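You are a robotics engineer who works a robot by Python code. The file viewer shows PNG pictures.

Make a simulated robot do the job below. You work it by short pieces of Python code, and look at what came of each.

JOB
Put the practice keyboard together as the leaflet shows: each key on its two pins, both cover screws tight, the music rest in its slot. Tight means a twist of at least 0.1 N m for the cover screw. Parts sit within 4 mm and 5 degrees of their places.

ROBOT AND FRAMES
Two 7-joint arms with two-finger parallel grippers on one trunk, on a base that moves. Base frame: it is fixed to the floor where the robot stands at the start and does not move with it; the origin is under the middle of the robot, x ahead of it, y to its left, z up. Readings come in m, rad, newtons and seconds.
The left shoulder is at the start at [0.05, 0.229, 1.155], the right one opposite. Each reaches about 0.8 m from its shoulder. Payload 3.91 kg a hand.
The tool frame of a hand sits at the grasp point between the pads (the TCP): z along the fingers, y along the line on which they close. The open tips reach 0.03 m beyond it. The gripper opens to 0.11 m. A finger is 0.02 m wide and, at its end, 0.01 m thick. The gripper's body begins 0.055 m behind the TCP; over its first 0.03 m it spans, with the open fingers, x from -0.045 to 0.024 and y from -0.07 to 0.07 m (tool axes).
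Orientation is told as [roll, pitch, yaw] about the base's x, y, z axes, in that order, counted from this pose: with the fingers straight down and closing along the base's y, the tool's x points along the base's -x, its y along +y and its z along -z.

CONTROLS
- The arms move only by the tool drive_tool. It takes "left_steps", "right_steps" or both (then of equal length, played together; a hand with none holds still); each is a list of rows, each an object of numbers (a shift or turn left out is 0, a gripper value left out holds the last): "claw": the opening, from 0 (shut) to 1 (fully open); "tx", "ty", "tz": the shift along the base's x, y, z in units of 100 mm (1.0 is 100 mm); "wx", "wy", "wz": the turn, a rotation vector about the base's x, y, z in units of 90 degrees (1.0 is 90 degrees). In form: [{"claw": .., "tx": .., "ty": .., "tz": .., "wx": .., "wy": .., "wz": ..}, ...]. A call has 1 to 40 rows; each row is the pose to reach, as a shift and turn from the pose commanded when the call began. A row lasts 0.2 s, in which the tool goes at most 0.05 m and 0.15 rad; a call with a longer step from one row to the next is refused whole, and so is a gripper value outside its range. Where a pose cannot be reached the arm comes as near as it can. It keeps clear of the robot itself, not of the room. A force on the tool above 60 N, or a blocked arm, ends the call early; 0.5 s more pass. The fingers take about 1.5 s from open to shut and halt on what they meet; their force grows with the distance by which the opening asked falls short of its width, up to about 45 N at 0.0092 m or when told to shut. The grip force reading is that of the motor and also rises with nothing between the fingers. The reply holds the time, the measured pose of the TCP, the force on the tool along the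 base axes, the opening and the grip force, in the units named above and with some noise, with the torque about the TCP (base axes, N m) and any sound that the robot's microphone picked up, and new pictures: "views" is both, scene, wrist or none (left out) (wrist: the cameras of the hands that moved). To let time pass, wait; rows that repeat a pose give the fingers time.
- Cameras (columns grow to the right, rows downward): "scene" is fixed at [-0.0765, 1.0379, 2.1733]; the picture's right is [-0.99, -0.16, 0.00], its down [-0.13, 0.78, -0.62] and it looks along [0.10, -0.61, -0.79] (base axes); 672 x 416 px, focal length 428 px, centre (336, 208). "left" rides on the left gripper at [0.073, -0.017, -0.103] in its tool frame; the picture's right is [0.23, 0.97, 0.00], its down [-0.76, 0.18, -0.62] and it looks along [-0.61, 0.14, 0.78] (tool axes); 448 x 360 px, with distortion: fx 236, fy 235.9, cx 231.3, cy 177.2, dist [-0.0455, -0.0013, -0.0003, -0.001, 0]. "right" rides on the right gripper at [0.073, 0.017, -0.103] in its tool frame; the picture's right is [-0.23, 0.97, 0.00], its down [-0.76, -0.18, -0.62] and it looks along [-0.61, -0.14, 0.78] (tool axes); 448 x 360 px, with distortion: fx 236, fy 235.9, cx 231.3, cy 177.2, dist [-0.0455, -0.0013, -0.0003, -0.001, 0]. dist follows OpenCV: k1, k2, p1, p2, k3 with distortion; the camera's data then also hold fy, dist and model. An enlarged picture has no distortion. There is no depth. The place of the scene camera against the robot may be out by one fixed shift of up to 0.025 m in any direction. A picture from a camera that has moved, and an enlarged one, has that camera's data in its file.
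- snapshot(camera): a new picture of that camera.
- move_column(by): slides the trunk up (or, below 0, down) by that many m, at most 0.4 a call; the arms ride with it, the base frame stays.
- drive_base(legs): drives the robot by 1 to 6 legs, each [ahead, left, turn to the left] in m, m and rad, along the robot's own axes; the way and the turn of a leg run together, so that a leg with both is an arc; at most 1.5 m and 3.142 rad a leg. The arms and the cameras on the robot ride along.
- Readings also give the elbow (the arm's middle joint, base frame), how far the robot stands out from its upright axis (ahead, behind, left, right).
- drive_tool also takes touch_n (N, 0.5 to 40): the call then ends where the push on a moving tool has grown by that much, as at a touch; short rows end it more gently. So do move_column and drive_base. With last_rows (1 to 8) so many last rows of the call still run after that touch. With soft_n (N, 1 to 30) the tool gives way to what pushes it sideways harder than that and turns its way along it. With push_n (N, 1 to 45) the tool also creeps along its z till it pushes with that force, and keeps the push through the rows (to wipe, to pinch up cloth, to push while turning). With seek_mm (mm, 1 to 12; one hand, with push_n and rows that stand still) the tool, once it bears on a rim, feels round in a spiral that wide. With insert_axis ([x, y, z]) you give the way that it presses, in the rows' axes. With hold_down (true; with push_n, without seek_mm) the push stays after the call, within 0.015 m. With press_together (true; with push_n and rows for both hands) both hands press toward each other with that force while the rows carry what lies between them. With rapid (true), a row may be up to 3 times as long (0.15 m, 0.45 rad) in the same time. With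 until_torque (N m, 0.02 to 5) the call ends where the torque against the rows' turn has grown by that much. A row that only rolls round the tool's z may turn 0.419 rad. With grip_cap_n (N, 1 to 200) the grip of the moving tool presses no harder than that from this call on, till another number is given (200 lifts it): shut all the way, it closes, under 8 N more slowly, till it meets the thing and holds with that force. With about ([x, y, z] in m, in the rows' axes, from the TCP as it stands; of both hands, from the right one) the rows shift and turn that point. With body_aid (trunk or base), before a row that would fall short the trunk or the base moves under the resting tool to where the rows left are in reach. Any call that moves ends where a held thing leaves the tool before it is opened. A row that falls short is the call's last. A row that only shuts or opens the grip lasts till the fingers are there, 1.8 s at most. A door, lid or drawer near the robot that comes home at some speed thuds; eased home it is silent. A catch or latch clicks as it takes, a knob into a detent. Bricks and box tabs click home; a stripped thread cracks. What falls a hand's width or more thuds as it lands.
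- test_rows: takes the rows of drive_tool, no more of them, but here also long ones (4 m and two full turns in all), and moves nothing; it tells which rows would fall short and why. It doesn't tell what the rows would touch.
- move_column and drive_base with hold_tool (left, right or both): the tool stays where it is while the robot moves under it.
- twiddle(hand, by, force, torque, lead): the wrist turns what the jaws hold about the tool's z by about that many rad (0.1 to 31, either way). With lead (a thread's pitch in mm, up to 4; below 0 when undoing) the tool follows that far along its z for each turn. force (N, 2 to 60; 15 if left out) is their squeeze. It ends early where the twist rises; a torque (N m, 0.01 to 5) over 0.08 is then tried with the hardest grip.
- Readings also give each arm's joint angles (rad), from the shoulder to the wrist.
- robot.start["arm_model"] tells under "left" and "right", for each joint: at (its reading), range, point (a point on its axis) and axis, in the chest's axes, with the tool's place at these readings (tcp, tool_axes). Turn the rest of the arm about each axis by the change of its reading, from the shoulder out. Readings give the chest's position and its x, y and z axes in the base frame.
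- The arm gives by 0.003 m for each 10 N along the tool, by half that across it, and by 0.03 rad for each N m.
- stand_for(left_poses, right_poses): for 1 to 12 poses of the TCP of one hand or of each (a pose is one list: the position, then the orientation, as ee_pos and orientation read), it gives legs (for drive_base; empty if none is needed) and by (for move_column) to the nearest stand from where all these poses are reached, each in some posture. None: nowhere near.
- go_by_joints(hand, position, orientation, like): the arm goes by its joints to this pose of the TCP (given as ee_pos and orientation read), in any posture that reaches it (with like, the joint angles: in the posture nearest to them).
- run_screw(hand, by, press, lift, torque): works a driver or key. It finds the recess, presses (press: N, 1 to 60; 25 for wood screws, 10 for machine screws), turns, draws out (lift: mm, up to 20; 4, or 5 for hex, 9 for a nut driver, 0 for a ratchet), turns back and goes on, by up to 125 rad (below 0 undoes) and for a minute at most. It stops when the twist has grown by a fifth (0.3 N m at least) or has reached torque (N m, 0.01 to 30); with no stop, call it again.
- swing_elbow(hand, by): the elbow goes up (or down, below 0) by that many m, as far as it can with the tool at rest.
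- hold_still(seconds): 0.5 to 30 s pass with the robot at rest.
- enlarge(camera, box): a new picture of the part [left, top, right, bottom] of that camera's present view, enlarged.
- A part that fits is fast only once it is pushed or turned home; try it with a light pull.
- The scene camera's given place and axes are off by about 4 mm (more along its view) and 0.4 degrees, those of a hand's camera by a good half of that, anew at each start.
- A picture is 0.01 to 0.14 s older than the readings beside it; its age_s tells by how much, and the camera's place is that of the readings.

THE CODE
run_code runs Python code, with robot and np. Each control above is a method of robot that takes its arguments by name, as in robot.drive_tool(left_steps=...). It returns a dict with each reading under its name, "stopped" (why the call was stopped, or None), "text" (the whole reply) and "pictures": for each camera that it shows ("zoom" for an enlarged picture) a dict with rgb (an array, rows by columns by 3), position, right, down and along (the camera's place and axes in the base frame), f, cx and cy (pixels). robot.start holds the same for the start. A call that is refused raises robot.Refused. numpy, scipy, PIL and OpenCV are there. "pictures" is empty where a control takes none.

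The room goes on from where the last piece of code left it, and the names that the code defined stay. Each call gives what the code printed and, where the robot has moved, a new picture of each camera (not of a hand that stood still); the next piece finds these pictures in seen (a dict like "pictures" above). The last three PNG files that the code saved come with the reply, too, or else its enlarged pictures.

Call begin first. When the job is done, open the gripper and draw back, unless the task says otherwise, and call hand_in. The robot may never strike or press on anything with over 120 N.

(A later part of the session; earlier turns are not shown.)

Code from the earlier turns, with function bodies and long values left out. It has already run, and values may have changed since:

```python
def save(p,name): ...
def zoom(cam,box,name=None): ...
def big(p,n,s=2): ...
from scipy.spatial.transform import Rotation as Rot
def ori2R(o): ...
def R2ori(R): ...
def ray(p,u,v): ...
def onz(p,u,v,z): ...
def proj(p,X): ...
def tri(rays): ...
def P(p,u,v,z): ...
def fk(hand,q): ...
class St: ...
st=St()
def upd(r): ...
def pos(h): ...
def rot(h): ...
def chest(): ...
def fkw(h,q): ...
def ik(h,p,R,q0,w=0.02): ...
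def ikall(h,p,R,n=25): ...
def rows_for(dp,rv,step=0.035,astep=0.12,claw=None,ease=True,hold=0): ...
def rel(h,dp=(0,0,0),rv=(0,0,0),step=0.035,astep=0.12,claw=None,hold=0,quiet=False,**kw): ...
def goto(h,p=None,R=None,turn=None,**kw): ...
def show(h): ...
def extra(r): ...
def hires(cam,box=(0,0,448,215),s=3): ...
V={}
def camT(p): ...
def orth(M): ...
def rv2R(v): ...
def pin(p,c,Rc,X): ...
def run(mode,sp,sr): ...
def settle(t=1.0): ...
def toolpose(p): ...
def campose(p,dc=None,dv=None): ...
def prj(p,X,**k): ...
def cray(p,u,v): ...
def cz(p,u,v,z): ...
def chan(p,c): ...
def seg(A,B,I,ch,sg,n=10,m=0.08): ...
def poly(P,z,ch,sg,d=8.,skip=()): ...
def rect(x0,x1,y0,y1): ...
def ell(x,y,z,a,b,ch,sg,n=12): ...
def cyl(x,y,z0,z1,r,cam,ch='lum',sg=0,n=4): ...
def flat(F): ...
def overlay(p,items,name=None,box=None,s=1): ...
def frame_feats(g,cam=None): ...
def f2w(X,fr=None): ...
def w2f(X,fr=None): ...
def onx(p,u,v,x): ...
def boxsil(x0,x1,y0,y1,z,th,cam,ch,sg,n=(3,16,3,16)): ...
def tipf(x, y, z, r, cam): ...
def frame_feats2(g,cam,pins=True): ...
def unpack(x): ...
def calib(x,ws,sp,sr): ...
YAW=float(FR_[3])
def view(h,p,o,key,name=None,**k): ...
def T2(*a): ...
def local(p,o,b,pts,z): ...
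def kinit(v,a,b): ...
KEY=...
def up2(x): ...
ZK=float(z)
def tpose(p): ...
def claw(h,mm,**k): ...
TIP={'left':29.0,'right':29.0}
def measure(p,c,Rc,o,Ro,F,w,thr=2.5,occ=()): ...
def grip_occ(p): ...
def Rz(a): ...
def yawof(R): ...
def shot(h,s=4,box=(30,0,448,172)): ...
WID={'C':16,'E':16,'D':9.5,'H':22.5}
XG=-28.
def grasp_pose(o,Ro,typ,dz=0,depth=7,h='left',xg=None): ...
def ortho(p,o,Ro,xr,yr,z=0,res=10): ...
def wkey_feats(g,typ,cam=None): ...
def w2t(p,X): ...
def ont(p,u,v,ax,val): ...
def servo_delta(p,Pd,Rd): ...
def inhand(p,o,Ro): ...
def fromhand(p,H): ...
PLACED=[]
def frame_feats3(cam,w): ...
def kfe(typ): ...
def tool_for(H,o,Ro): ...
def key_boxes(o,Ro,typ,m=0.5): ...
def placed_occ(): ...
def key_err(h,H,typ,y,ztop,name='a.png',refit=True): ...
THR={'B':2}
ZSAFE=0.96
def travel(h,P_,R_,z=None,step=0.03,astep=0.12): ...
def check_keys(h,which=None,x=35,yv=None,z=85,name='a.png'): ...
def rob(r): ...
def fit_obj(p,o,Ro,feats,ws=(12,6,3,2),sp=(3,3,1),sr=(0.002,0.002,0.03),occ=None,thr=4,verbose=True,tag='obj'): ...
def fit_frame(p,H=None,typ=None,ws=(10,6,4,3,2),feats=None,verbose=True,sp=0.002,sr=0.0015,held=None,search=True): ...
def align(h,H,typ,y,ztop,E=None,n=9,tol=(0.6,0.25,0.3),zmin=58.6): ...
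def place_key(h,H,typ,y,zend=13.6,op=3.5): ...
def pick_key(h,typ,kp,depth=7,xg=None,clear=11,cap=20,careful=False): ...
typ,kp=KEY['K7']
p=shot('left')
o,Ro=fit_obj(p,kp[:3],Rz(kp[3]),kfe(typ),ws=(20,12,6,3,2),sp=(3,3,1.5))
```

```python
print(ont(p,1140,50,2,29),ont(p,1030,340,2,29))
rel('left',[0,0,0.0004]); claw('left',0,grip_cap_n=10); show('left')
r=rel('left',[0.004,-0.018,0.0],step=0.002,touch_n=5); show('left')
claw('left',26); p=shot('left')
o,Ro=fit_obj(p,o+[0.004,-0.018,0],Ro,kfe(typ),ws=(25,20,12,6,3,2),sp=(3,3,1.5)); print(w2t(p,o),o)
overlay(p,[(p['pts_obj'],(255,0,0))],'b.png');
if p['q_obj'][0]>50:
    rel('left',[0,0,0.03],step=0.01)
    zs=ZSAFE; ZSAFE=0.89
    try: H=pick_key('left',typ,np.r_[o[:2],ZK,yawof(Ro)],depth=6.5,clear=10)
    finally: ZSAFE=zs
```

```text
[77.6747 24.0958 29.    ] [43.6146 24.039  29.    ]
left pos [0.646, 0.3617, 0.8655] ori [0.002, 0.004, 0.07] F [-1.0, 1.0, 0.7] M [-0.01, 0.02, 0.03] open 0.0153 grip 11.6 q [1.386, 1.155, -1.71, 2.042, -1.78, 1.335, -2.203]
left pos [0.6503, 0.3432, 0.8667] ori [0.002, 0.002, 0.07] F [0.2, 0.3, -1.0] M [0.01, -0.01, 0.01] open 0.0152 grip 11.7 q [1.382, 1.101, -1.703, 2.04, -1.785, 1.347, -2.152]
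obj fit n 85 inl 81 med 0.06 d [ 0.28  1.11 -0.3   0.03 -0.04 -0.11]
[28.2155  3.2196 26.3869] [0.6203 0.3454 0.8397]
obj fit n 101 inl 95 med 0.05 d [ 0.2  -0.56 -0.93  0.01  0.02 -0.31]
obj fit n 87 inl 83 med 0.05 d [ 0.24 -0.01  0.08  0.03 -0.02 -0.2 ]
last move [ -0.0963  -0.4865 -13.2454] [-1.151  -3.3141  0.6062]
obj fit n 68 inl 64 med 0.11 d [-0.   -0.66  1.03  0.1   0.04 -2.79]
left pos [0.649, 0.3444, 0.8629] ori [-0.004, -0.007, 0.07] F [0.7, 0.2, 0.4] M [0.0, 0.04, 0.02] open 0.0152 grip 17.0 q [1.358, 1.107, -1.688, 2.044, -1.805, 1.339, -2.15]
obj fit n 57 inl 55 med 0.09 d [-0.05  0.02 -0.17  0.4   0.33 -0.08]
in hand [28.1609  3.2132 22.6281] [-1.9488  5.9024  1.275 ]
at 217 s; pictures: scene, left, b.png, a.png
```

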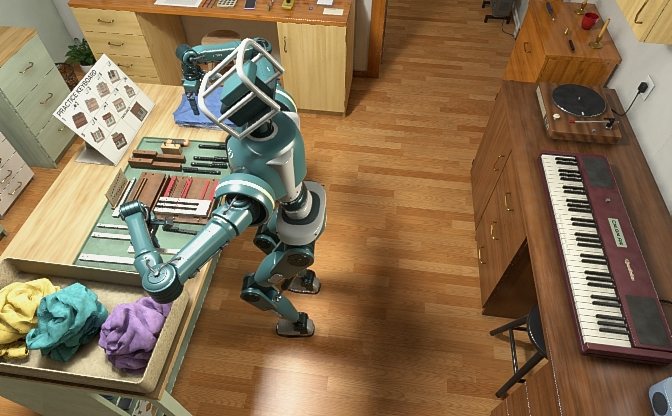

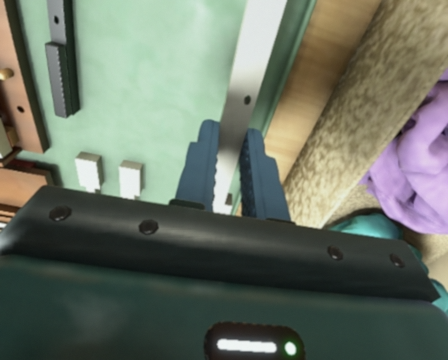

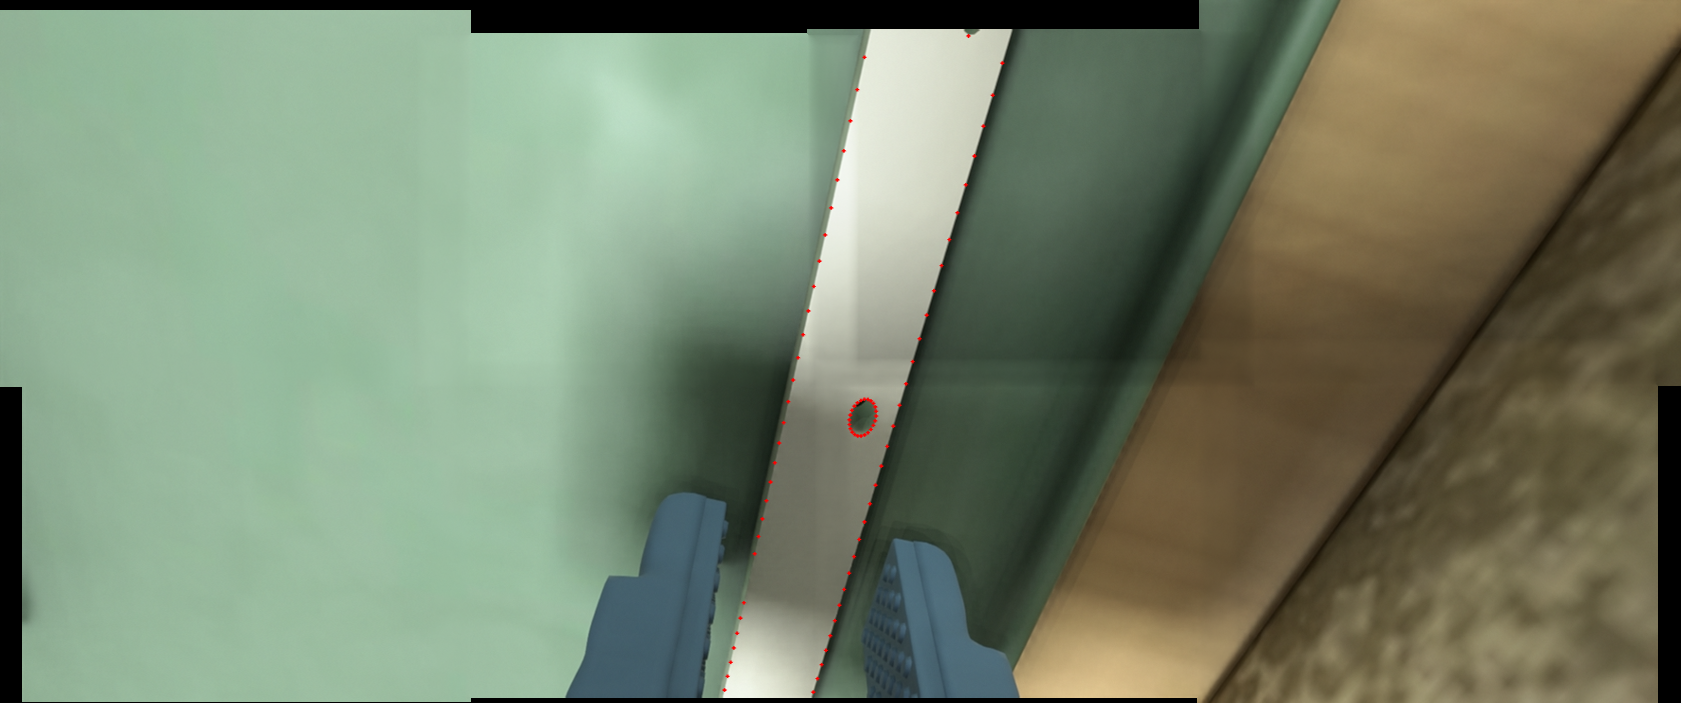

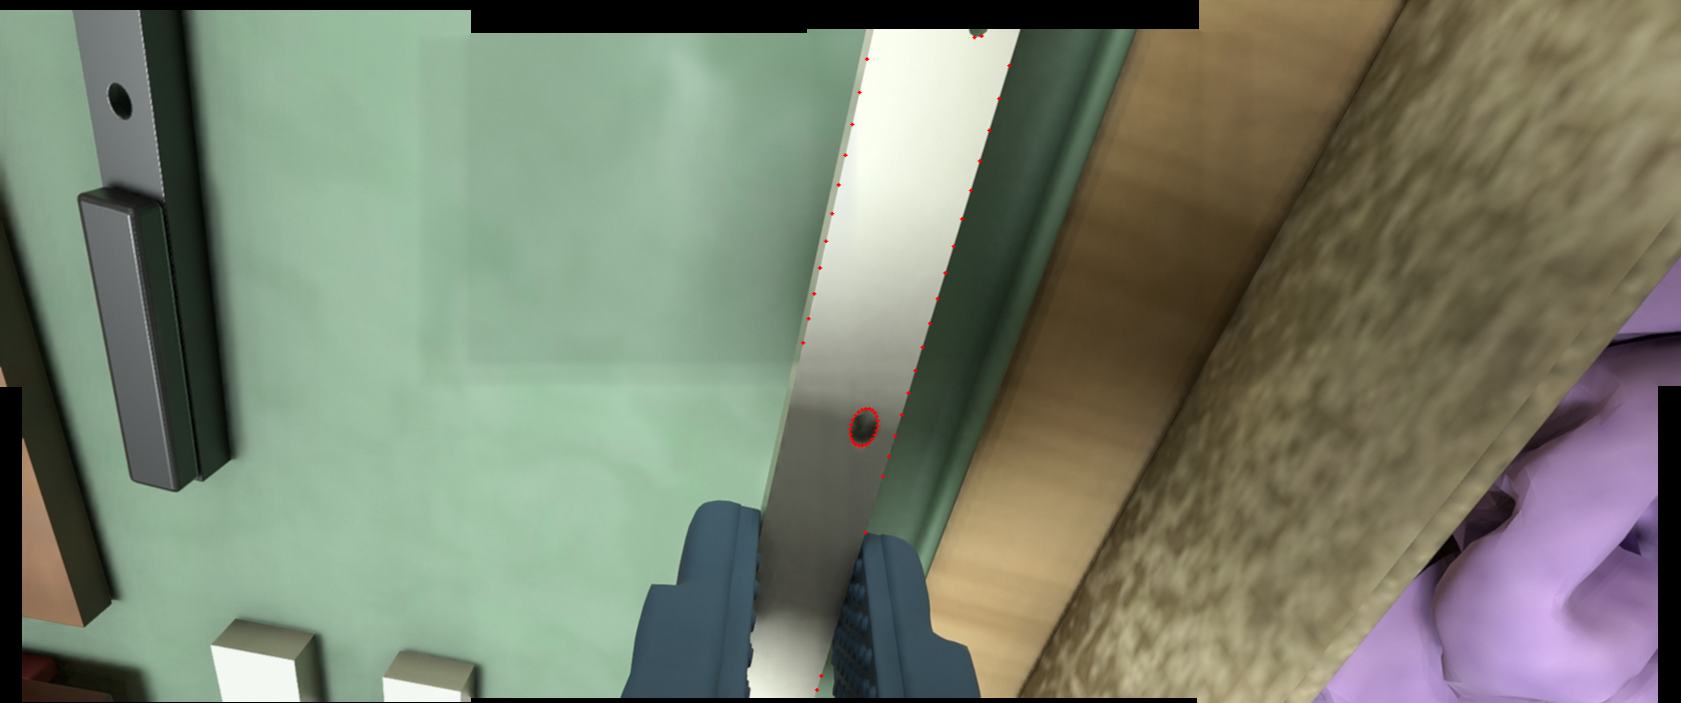

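```python
goto('left',[0.67,0.22,0.985]); goto('left',[0.67,0.20,0.985],[0,0,YAW+np.pi],astep=0.1); show('left')
place_key('left',H,typ,11.75,zend=21.0,op=4); p=check_keys('left',name='b.png',yv=-30)
```

```text
left pos [0.6702, 0.2002, 0.985] ori [0.005, 0.002, -3.089] F [-0.2, 0.7, 0.5] M [0.01, 0.04, -0.01] open 0.0152 grip 17.2 q [1.616, 0.684, -1.576, 2.0, -1.529, 1.574, 1.318]
fq 250 294 bal [-0.98  0.75 50.77] guide dy 1.00 rot [2.7 4.  4.9] slip [-0.27  0.04  0.37] F [0.4, -0.7, -1.4]
fq 255 296 bal [ 0.07 -0.18 48.57] guide dy 0.07 rot [2.5 4.  4.9] slip [-0.03  0.01  0.1 ] F [-0.1, 0.2, -1.1]
fq 251 293 bal [ 0.1  -0.18 45.92] guide dy 0.07 rot [2.5 4.2 5.1] slip [-0.   -0.    0.02] F [-0.2, -0.1, 0.5]
fq 254 294 bal [-0.03  0.6  44.76] guide dy 0.43 rot [ 2.5  4.8 -3.4] slip [-0.   -0.    0.01] F [0.8, 0.7, -1.3]
fq 241 289 bal [-0.01 -0.48 44.63] guide dy -0.67 rot [ 2.6  4.8 -3.7] slip [ 0. -0.  0.] F [0.4, -0.5, -1.2]
fq 242 289 bal [ 0.1  -0.37 44.66] guide dy -0.54 rot [ 2.6  4.8 -3.3] slip [-0. -0.  0.] F [-0.2, 0.6, -0.4]
fq 242 291 bal [ 0.13 -0.13 44.52] guide dy 0.15 rot [2.3 5.3 5.6] slip [ 0.   -0.   -0.01] F [-0.8, 0.0, -0.6]
fq 243 288 bal [ 0.1  -0.37 45.44] guide dy -0.52 rot [ 2.6  5.7 -3.1] slip [-0. -0.  0.] F [0.2, -0.7, 0.2]
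fq 249 289 bal [ 0.01  0.69 44.3 ] guide dy 0.54 rot [ 2.5  5.9 -2.9] slip [ 0. -0. -0.] F [0.9, 0.9, -0.1]
fq 242 291 bal [-0.47  0.   44.19] guide dy -0.15 rot [ 2.5  5.9 -3. ] slip [ 0. -0. -0.] F [-0.3, 0.6, 0.4]
fq 236 282 bal [-0.41  0.04 41.08] guide dy -0.10 rot [ 2.5  6.2 -2.9] slip [-0.   -0.    0.01] F [0.7, 0.0, -1.3]
fq 231 277 bal [-0.68  0.23 34.15] guide dy 0.08 rot [ 2.5  6.2 -2.9] slip [ 0.02 -0.01  0.01] F [0.4, 0.5, -0.5]
fq 218 275 bal [-0.61 -0.02 20.42] guide dy -0.16 rot [ 2.4  6.4 -2.8] slip [ 0.03 -0.04 -0.21] F [0.1, -0.3, -0.3]
frame fit n 333 inl 257 med 0.25 dv [ 0.95  0.55 -1.59  1.15 -0.09 -0.38]
C 82.25 top of hole [ 0.8   0.25 27.18] rot [-2.8  2.5  3.6] 107
D 58.75 top of hole [-0.68  0.27 27.22] rot [ 5.9 -2.2  0.8] 115
E 35.25 top of hole [-0.2   0.02 27.05] rot [-27.8   3.8   2.9] 125
C 11.75 top of hole [-0.27  0.29 26.93] rot [-1.8  1.3  2.4] 96
at 249 s; pictures: scene, left, a.png, b.png
```

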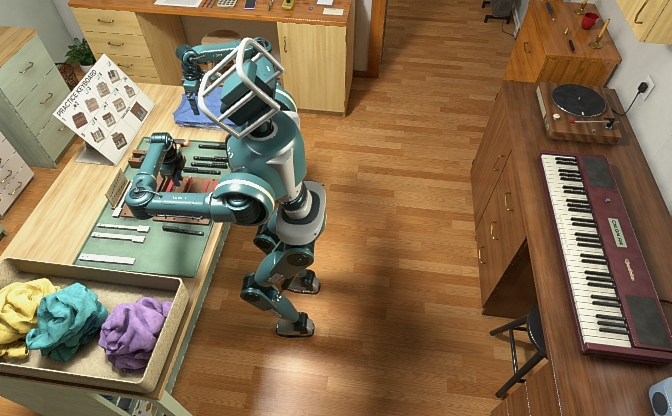

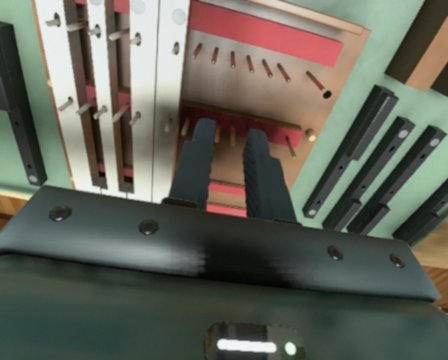

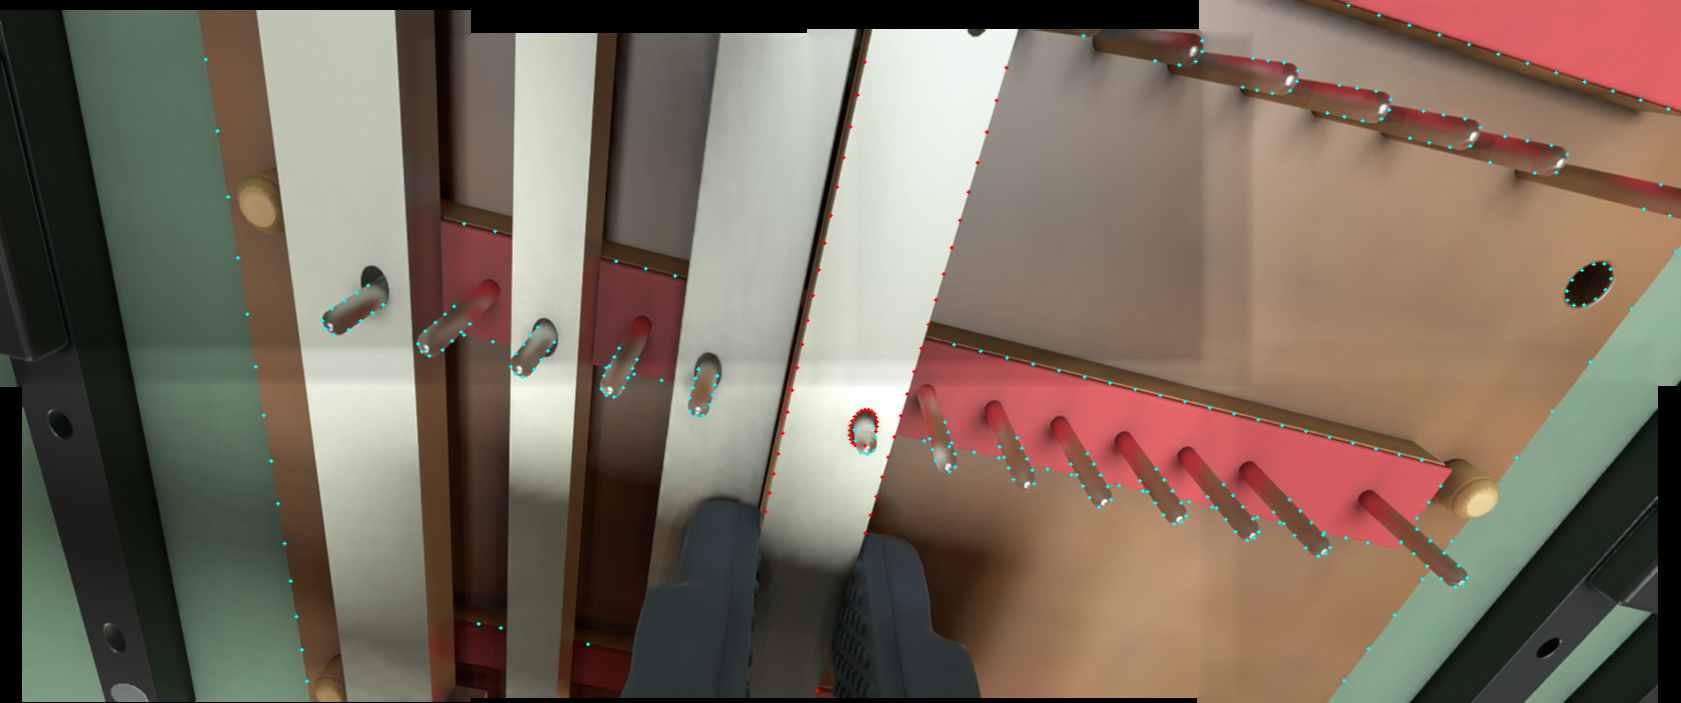

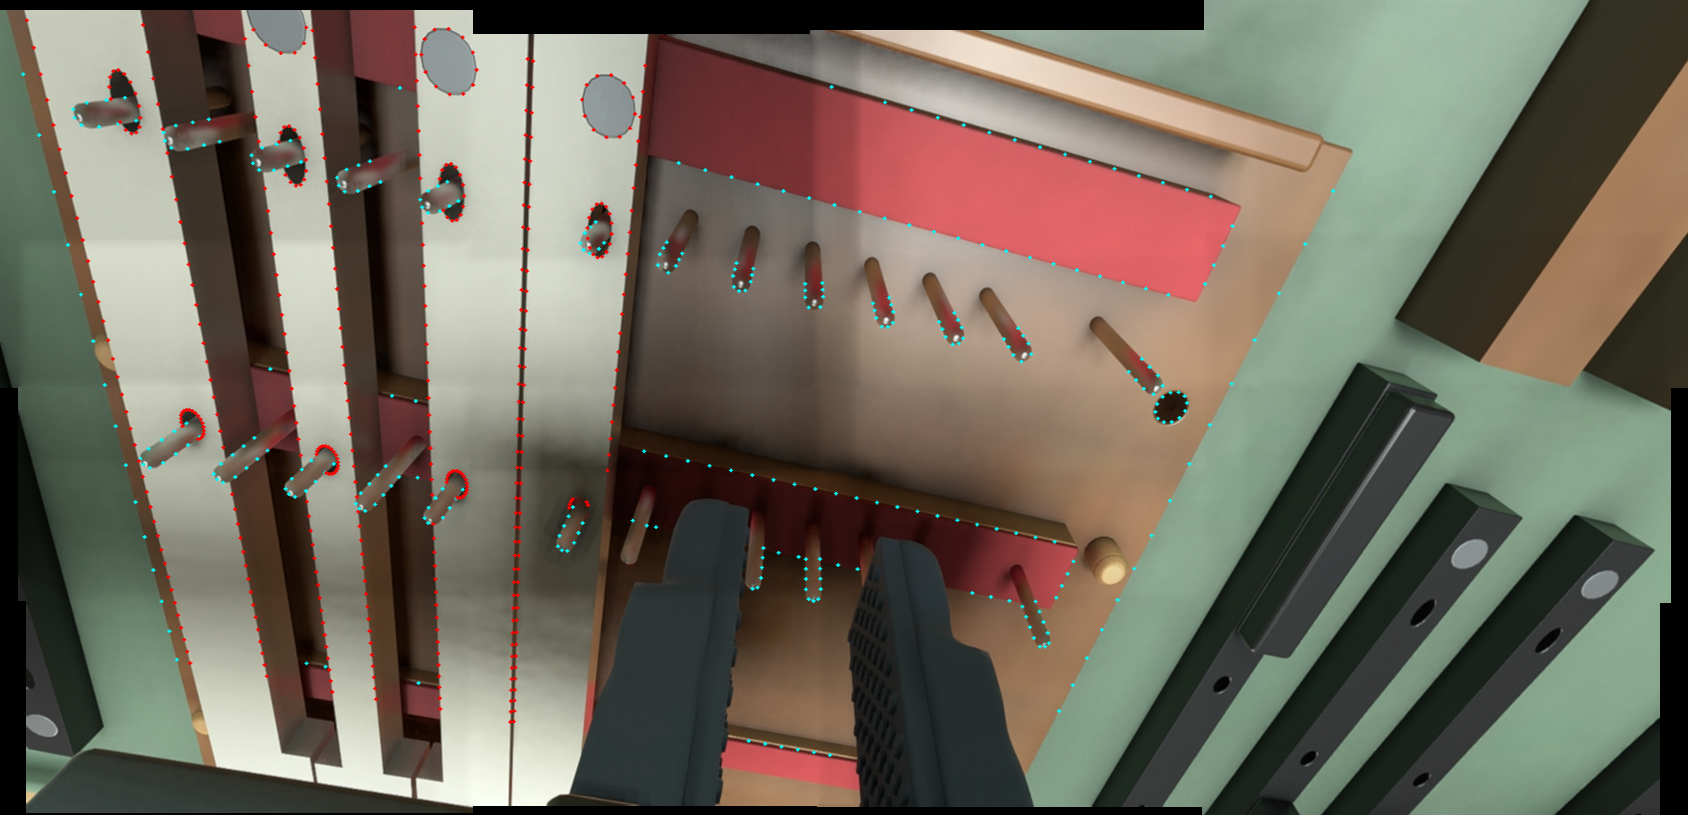

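```python
typ,kp=KEY['K1']; H=pick_key('left',typ,kp)
place_key('left',H,typ,-11.75); p=check_keys('left',name='b.png',yv=-50,which=PLACED[-3:])
```

```text
obj fit n 101 inl 91 med 0.06 d [-0.26  0.36 -0.25 -0.01 -0.02 -0.31]
obj fit n 89 inl 85 med 0.11 d [ 0.39 -1.26  1.36 -0.03 -0.06 -0.89]
last move [ -0.0655  -0.6526 -13.9036] [-6.07    2.5424  1.5453]
obj fit n 62 inl 57 med 0.12 d [-0.92 -1.21 -1.96 -0.01 -0.11  1.64]
left pos [0.8568, 0.2178, 0.8633] ori [0.001, -0.002, -3.086] F [0.1, -0.4, -0.2] M [-0.03, -0.02, 0.01] open 0.0083 grip 26.1 q [1.408, 0.316, -1.641, 1.004, -1.637, 1.388, 0.705]
obj fit n 58 inl 50 med 0.1 d [-0.09 -0.03 -0.23 -0.04 -1.55  0.53]
in hand [28.0134 -0.1204 23.0493] [-0.5737  3.0141 -2.5369]
fq 218 263 bal [-1.15  0.05 52.01] guide dy 0.16 rot [ 0.2 -0.5  2.4] slip [ 0.03 -0.01 -0.07] F [1.0, -0.1, -1.6]
fq 213 259 bal [-0.19  0.22 49.25] guide dy 0.34 rot [ 0.2 -0.7  2.4] slip [ 0.01 -0.   -0.03] F [-0.1, -0.7, -0.2]
fq 206 252 bal [-0.18  0.2  46.64] guide dy 0.33 rot [ 0.2 -0.8  2.5] slip [ 0.01 -0.   -0.01] F [-0.1, -0.2, -1.0]
fq 210 252 bal [-0.21  0.18 45.54] guide dy 0.31 rot [ 0.1 -1.   2.6] slip [ 0. -0.  0.] F [1.3, 0.0, 0.3]
fq 205 251 bal [ 0.83 -0.73 45.43] guide dy -0.61 rot [ 0.  -1.4  2.5] slip [-0.    0.    0.01] F [0.5, -0.4, -0.2]
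fq 205 252 bal [-0.28  0.2  44.18] guide dy 0.34 rot [ 0.1 -1.5  2.8] slip [0. 0. 0.] F [0.5, -0.2, 0.6]
fq 205 254 bal [-0.27  0.14 44.23] guide dy 0.28 rot [ 0.  -1.8  2.8] slip [-0. -0.  0.] F [0.8, 0.6, -0.1]
fq 203 256 bal [-0.31  0.11 41.17] guide dy 0.25 rot [-0.1 -2.   2.7] slip [ 0. -0. -0.] F [1.0, -0.4, 1.0]
fq 196 247 bal [-0.05  0.23 33.95] guide dy 0.36 rot [ 0.  -2.3  2.7] slip [ 0.01 -0.   -0.  ] F [0.2, 0.0, -0.7]
fq 184 247 bal [ 0.23  0.27 13.8 ] guide dy 0.40 rot [-0.1 -1.8  2.7] slip [-0.01 -0.02 -0.12] F [0.1, -0.5, -0.7]
frame fit n 308 inl 227 med 0.32 dv [ 0.42 -0.03 -1.62 -0.52  1.61 -0.53]
E 35.25 top of hole [-0.24  0.05 26.99] rot [-16.7   3.4   3.2] 120
C 11.75 top of hole [-0.22  0.22 27.34] rot [-7.1 -0.7  1.8] 123
D -11.75 top of hole [ 0.36  0.22 27.72] rot [0.2 2.3 1.2] 92
at 285 s; pictures: scene, left, a.png, b.png
```

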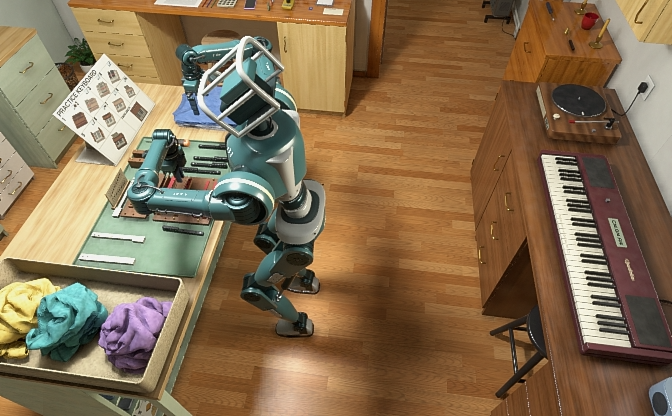

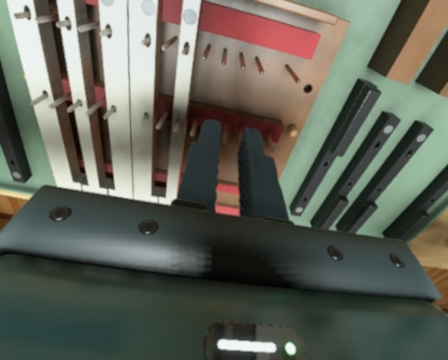

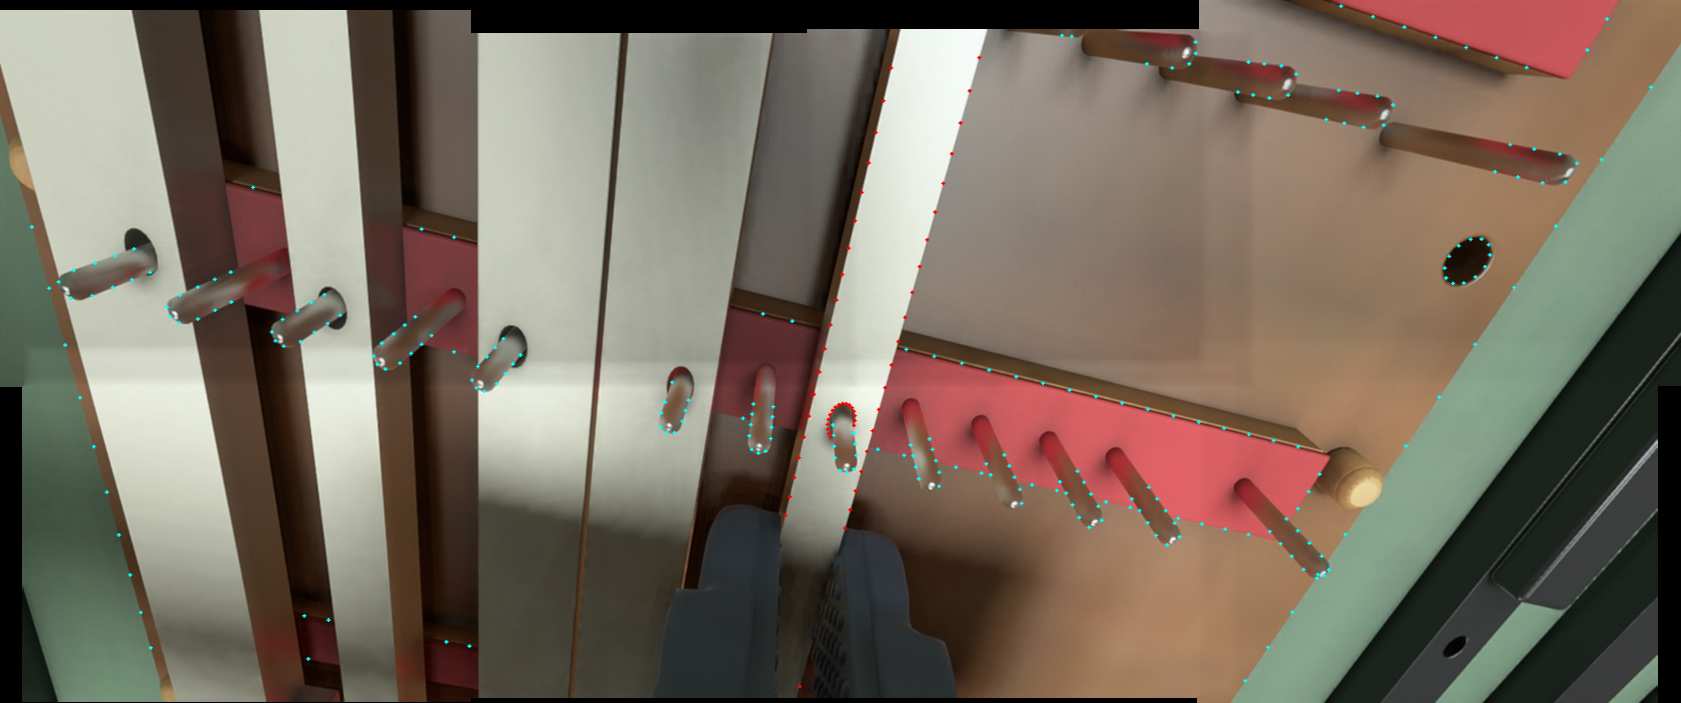

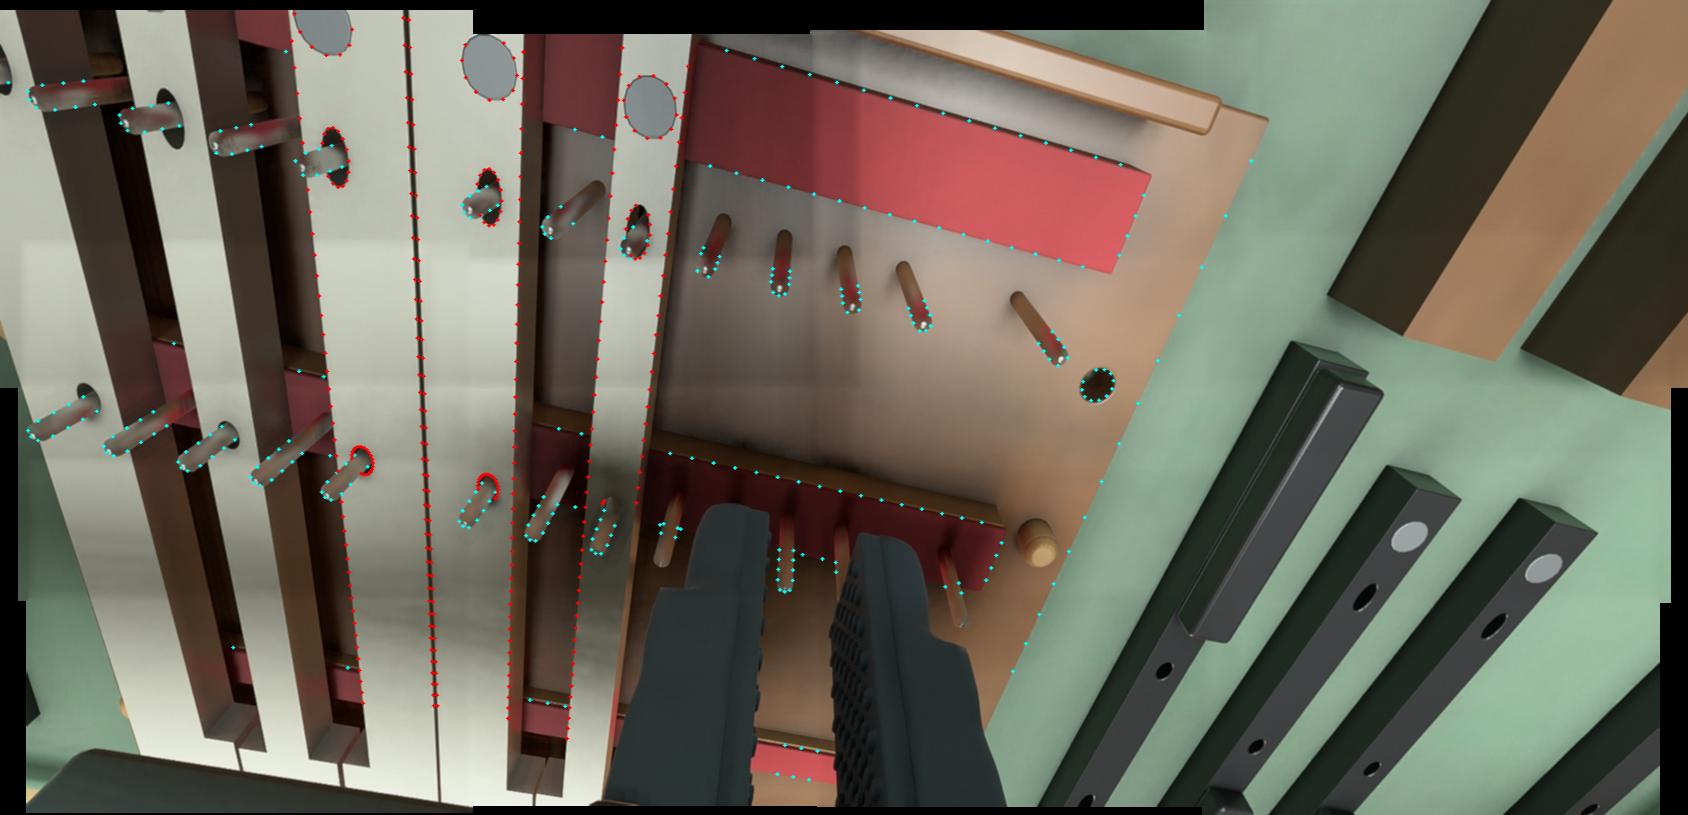

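```python
rel('left',[0,0,0.08])
view('left',[0.80,0.12,1.03],[0,0,YAW+np.pi/2]  ,'X0')
view('left',[0.83,0.09,1.03],[0,0,YAW-0.1],'FA','a.png'); show('left')
view('left',[0.87,0.20,1.03],[0,0,YAW-0.6],'FB','b.png'); show('left')
view('left',[0.88,0.13,1.05],[0,-0.45,YAW],'FC','c.png'); show('left')
```

```text
left pos [0.8289, 0.0898, 1.029] ori [0.0, -0.003, -0.043] F [0.6, -1.1, 0.0] M [-0.02, 0.01, -0.02] open 0.0133 grip 0.0 q [1.642, 0.08, -1.497, 1.018, -1.552, 1.674, -2.292]
SHORT [-0.0003 -0.0055  0.0023] time: 296.0
left pos [0.8695, 0.1944, 1.0323] ori [0.0, 0.001, -0.516] F [0.0, -0.7, -0.1] M [0.02, 0.01, 0.03] open 0.0133 grip 0.1 q [1.644, 0.239, -1.503, 0.935, -1.564, 1.682, -3.007]
left pos [0.8787, 0.1292, 1.0502] ori [0.0, -0.448, 0.054] F [0.5, 0.1, -0.3] M [-0.01, -0.02, 0.02] open 0.0133 grip 0.2 q [1.672, 0.262, -1.545, 1.3, -1.878, 1.424, -2.08]
at 300 s; pictures: scene, left, a.png, b.png, c.png
```

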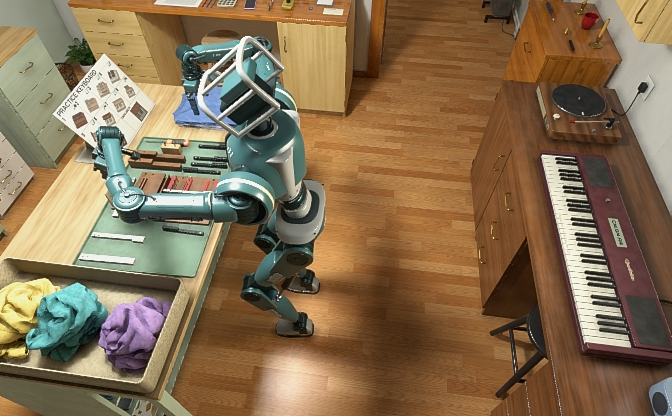

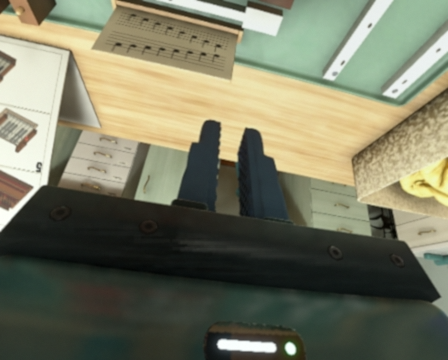

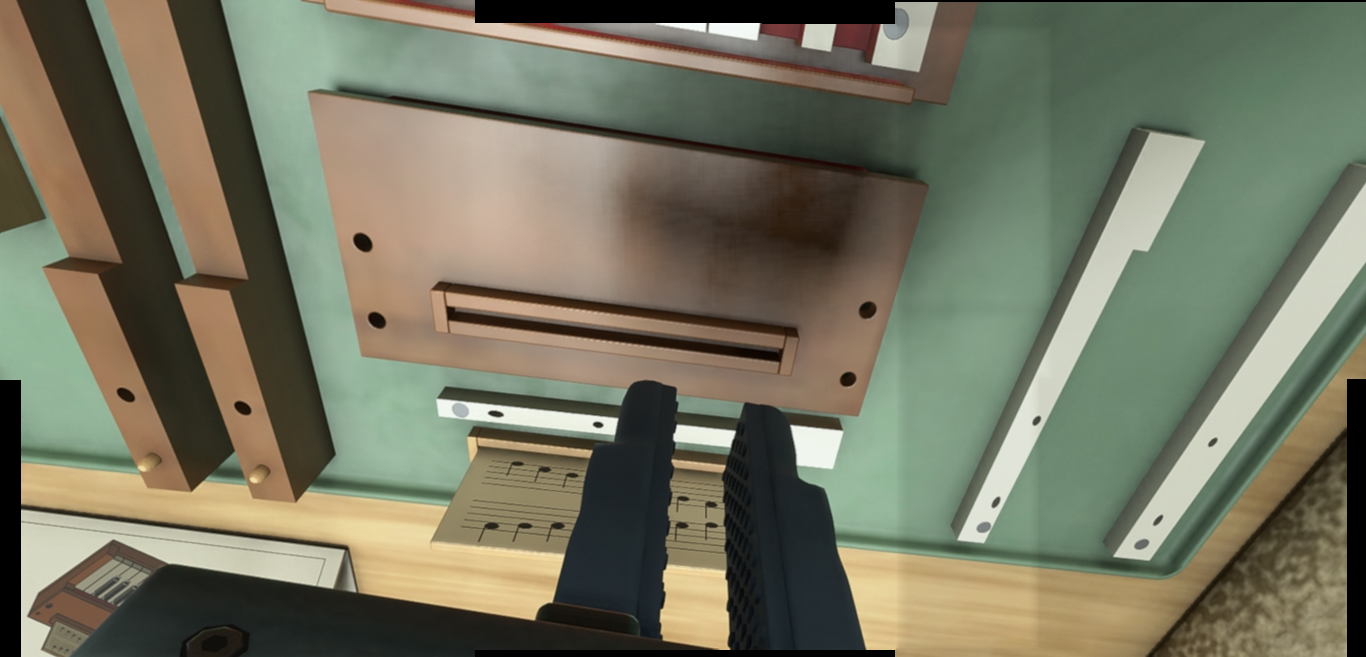

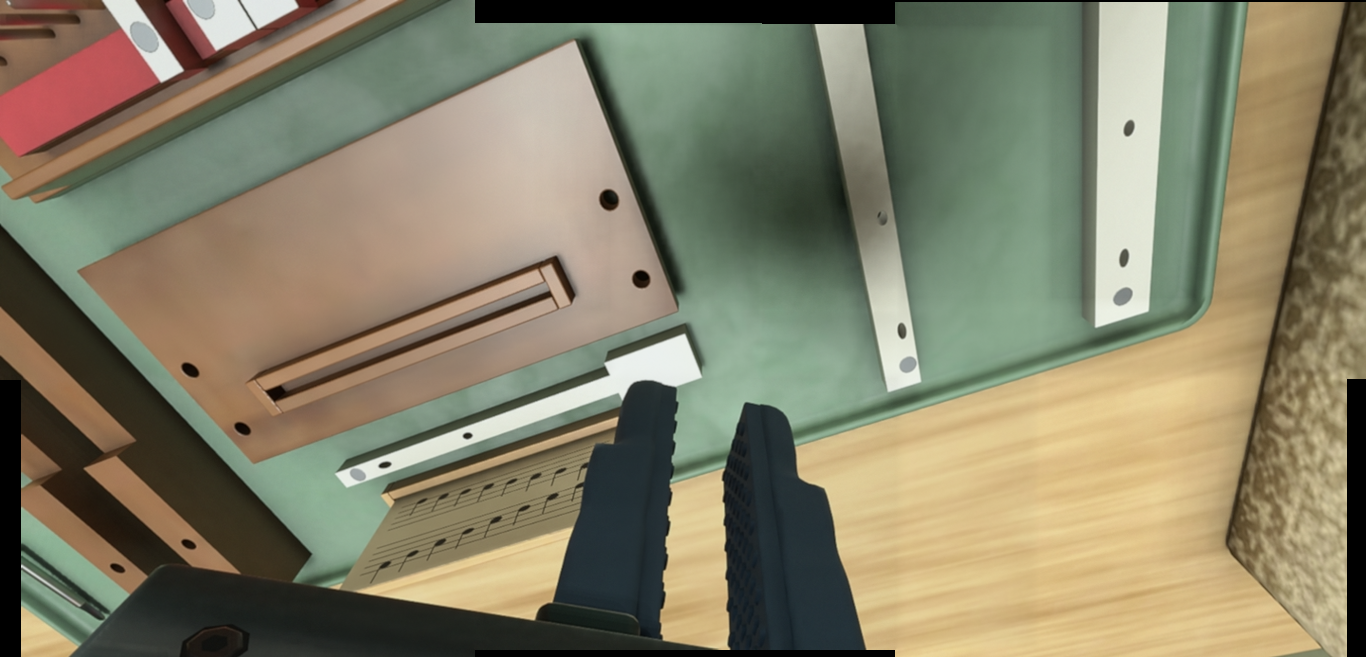

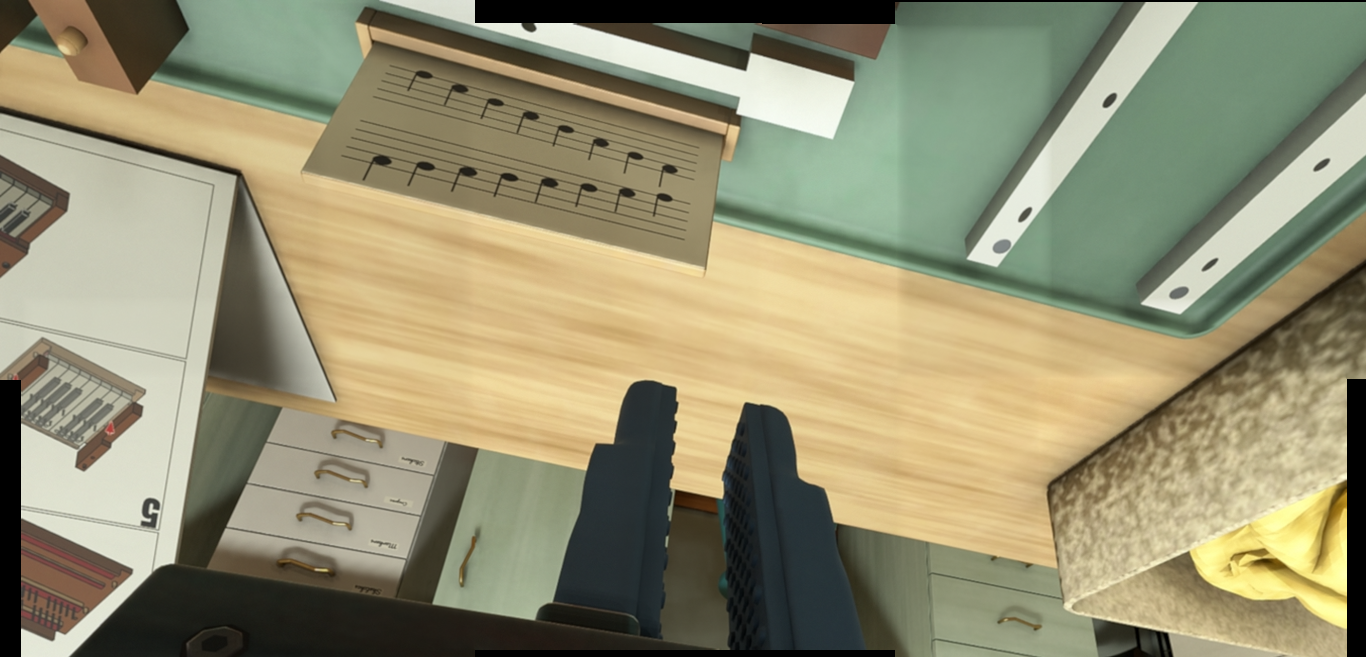

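```python
print('rest topR',T2('FA',(431,545),'FC',(303,173)))
print('rest botR',T2('FA',(478,446),'FC',(374,44),'FB',(394,503)))
print('note',T2('FA',(491,526),'FC',(381,161),'FB',(385,565)))
for n,a in dict(cFR=('FA',(309,93),'FB',(78,272)),cFL=('FA',(928,185),'FB',(576,41)),cBR=('FA',(362,356),'FB',(254,463)),cBL=('FA',(858,416),'FB',(676,311)),
  hR1=('FA',(363,242),'FB',(190,370)),hR2=('FA',(377,320),'FB',(243,429)),hL1=('FA',(868,310),'FB',(609,199)),hL2=('FA',(848,379),'FB',(641,279)),
  sFR=('FA',(431,291),'FB',(246,382)),sBR=('FA',(436,331),'FB',(275,416)),sFL=('FA',(798,338),'FB',(552,260)),sBL=('FA',(792,375),'FB',(572,303)),
  k8=('FA',(598,425),'FB',(467,436),'FC',(529,25)),k8s=('FA',(496,414),'FB',(385,465)),ch1=('FA',(243,408),'FB',(188,544)),ch2=('FA',(126,395),'FB',(118,568))).items():
    X,e=T2(*a); print(n,X,w2f(X).round(1),e)
zt=T2('FA',(431,545),'FC',(303,173))[0][2]; print(cz(V['FC'],705,272,zt))
kp=kinit('FB',(467,436),(385,465)); kp[2]=ZK
for v in ('FB','FA'):
    o,Ro=fit_obj(V[v],kp[:3],Rz(kp[3]),kfe('D'),sp=(3,3,1)); print(o,yawof(Ro))
KEY['K8']=('D',np.r_[o[:2],ZK,yawof(Ro)])
print(robot.stand_for(left_poses=[[0.93,0.085,0.863,0,0,YAW+np.pi/2],[0.93,0.085,0.97,0,0,YAW+np.pi/2]])['text'])
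print(ik('left',np.array([0.93,0.085,0.863]),ori2R([0,0,YAW+np.pi/2]),np.array(st.r['left_joint angles'])))
```

```text
rest topR (array([ 0.9501, -0.0035,  0.9148]), array([0.5, 0.5]))
rest botR (array([ 0.9507, -0.0051,  0.8357]), array([1.4, 0.3, 1.5]))
note (array([0.9492, 0.0171, 0.8988]), array([0.4, 0.3, 0.3]))
cFR [ 0.8049 -0.0584  0.8465] [ 136.3 -116.1    5.7] [0.6 0.6]
cFL [0.7912 0.1728 0.8452] [135.9 115.5   4.5] [0.9 0.9]
cBR [ 0.9048 -0.0529  0.8456] [ 236.4 -116.3    4.8] [0.3 0.3]
cBL [0.89   0.1778 0.8489] [234.8 114.9   8.2] [0.5 0.5]
hR1 [ 0.8539 -0.0459  0.8463] [ 185.9 -106.5    5.5] [0.6 0.6]
hR2 [ 0.8866 -0.0443  0.8458] [ 218.6 -106.7    5. ] [0.6 0.6]
hL1 [0.8412 0.1658 0.8473] [185.4 105.6   6.5] [0.5 0.5]
hL2 [0.8735 0.1676 0.8472] [217.7 105.6   6.5] [0.5 0.5]
sFR [ 0.8638 -0.0158  0.8579] [197.6 -77.   17.2] [0.1 0.1]
sBR [ 0.8817 -0.0155  0.8567] [215.5 -77.7  15.9] [0.5 0.5]
sFL [0.8546 0.1374 0.8574] [197.1  76.5  16.7] [0.2 0.2]
sBL [0.8715 0.1389 0.8589] [214.1  77.1  18.2] [0.5 0.5]
k8 [0.9241 0.055  0.8381] [261.7  -9.7  -2.6] [0.4 0.7 0.5]
k8s [0.9279 0.0049 0.8377] [262.8 -60.   -3. ] [0.5 0.5]
ch1 [ 0.9275 -0.0969  0.8691] [ 256.5 -161.6   28.3] [0.3 0.3]
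ch2 [ 0.9313 -0.1465  0.8677] [ 257.4 -211.3   26.9] [0.3 0.3]
[0.9426 0.1356 0.9148]
obj fit n 164 inl 138 med 0.19 d [-0.22 -0.28 -0.09  0.23  0.52 -0.51]
[0.9234 0.0563 0.8406] -1.5025101866614772
obj fit n 91 inl 85 med 0.18 d [ 0.63 -1.78 -0.04  0.17  0.02 -0.03]
[0.922  0.0553 0.8407] -1.5020277550393712
legs: [[0.0, 0.0, -1.047]]
by: 0.0
(array([ 1.3752, -0.3001, -1.53  ,  0.1335, -1.702 ,  1.2885, -1.121 ]), np.float64(0.024358470159323905), np.float64(0.1108717683327804), np.float64(0.0985642529529622))
at 300 s; pictures: scene
```

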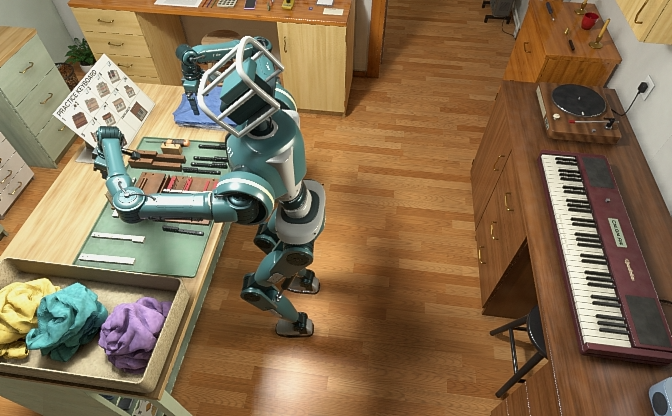

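```python
p=V['touchL']
for uv in [(657,405),(650,450),(637,453),(625,530),(613,600),(602,625),(757,420),(760,470),(783,482),(795,560),(812,645)]: print(uv,ont(p,*uv,0,10).round(1))
p=V['FA']; print(p['opening'])
for uv in [(597,447),(560,585),(537,615),(826,490),(862,645)]: print(uv,ont(p,*uv,0,10).round(1))
c0,Rc0=chest()
def reach(h,P_,o,db=(0,0,0)):
    q0=np.array([1.5,0.3,-1.7,1.2,-1.6,1.4,0]); q,e,er,m=ik(h,np.array(P_)-np.array(db),ori2R(o),q0,w=0.003); return q.round(2),round(e,4),round(er,3)
for db in [(0.05,0,0),(0.06,0,0),(0.06,-0.08,0),(0.07,-0.1,0),(0.06,-0.08,-0.04)]:
    print(db,reach('left',[0.921,0.084,0.863],[0,0,YAW+np.pi/2],db),reach('left',[0.9465,0.066,0.93],[0,0,YAW+np.pi/2],db))
```

```text
(657, 405) [ 10.  -11.4  17.1]
(650, 450) [ 10.  -11.7  -0.4]
(637, 453) [ 10.  -13.9  -2.3]
(625, 530) [ 10.  -13.9 -24.5]
(613, 600) [ 10.  -14.1 -39.7]
(602, 625) [ 10.  -14.9 -44.4]
(757, 420) [10.   9.5 19.8]
(760, 470) [10.   8.9  0.3]
(783, 482) [10.  13.  -2.2]
(795, 560) [ 10.   12.9 -24.2]
(812, 645) [ 10.   13.3 -41.9]
0.0133
(597, 447) [ 10.  -20.9  -2.9]
(560, 585) [ 10.  -21.2 -38.5]
(537, 615) [ 10.  -23.  -44.5]
(826, 490) [10.  21.3 -2. ]
(862, 645) [ 10.   20.8 -40.4]
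(0.05, 0, 0) (array([ 1.38, -0.16, -1.62,  0.49, -1.64,  1.39, -0.91]), np.float64(0.0), np.float64(0.0)) (array([ 1.49, -0.35, -1.55,  0.13, -1.63,  1.47, -1.08]), np.float64(0.0062), np.float64(0.029))
(0.06, 0, 0) (array([ 1.39, -0.1 , -1.65,  0.63, -1.63,  1.39, -0.83]), np.float64(0.0), np.float64(0.0)) (array([ 1.49, -0.36, -1.56,  0.13, -1.62,  1.49, -1.07]), np.float64(0.0013), np.float64(0.006))
(0.06, -0.08, 0) (array([ 1.41,  0.16, -1.68,  0.87, -1.61,  1.37, -0.83]), np.float64(0.0), np.float64(0.0)) (array([ 1.53,  0.03, -1.68,  0.67, -1.52,  1.47, -0.93]), np.float64(0.0), np.float64(0.0))
(0.07, -0.1, 0) (array([ 1.42,  0.24, -1.69,  0.99, -1.61,  1.36, -0.8 ]), np.float64(0.0), np.float64(0.0)) (array([ 1.54,  0.14, -1.7 ,  0.82, -1.5 ,  1.45, -0.88]), np.float64(0.0), np.float64(0.0))
(0.06, -0.08, -0.04) (array([ 1.5 ,  0.18, -1.7 ,  0.93, -1.54,  1.41, -0.81]), np.float64(0.0), np.float64(0.0)) (array([ 1.61,  0.04, -1.7 ,  0.69, -1.45,  1.52, -0.92]), np.float64(0.0), np.float64(0.0))
at 300 s; pictures: none, as the robot has not moved
```

```python
goto('left',[0.78,0.20,1.03],[0,0,YAW+np.pi/2]); show('left')
r=upd(robot.drive_base(legs=[[0.055,-0.063,0]],touch_n=8)); extra(r); print(r['robot x, y, heading'],r['chest position']); show('left'); show('right')
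def gp8(o,Ro,dz,tilt=0.105,depth=6.5):
    Rt=Ro@rv2R([s8*tilt,0,0])@np.diag([1.,-1,-1])
    G=o+Ro@np.array([XG,0,-depth])/1000
    return G-Rt[:,2]*(TIP['left']+dz)/1000,Rt
typ,kp=KEY['K8']; o,Ro=kp[:3],Rz(kp[3])
for s8 in (1,-1):
    if gp8(o,Ro,0)[1][0,2]>0: break
print(s8,gp8(o,Ro,0))
claw('left',16,grip_cap_n=20)
P_,R_=gp8(o,Ro,100); goto('left',[P_[0],P_[1],1.0],R_); goto('left',P_,R_,step=0.015); p=shot('left'); show('left')
o,Ro=fit_obj(p,o,Ro,kfe(typ),ws=(25,20,12,6,3,2),sp=(5,5,1.5)); overlay(p,[(p['pts_obj'],(255,0,0))],'a.png');
```

```text
left pos [0.7798, 0.2005, 1.0276] ori [0.006, -0.005, 1.63] F [0.8, 1.0, -0.2] M [0.02, 0.01, 0.01] open 0.0133 grip 0.1 q [1.569, 0.483, -1.4, 1.491, -1.583, 1.749, -0.552]
[0.336, -0.0039, 0.053] [0.3354, -0.0026, 1.1645]
left pos [0.8382, 0.1405, 1.028] ori [0.006, -0.006, 1.632] F [0.4, -0.2, 0.7] M [0.03, 0.02, 0.01] open 0.0133 grip 0.0 q [1.571, 0.482, -1.4, 1.489, -1.583, 1.749, -0.555]
right pos [0.7173, -0.308, 1.0999] ori [0.0, 0.002, 0.048] F [-0.2, -0.3, 0.0] M [0.02, 0.04, 0.01] open 0.1102 grip 0.1 q [1.925, 1.272, -1.545, 2.04, -1.306, 1.847, -2.332]
1 (array([0.917, 0.083, 0.863]), array([[ 0.0687, -0.9921,  0.1046],
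       [-0.9976, -0.0683,  0.0072],
       [ 0.    , -0.1048, -0.9945]]))
left pos [0.906, 0.0824, 0.9609] ori [-0.109, -0.003, 1.64] F [-0.9, 1.1, 0.3] M [0.0, -0.03, 0.04] open 0.0162 grip 0.1 q [1.492, 0.234, -1.482, 1.154, -1.758, 1.543, -0.637]
obj fit n 100 inl 87 med 0.12 d [ 0.42  0.31 -0.82  0.05 -0.26 -1.52]
at 309 s; pictures: scene, right, left, a.png
```

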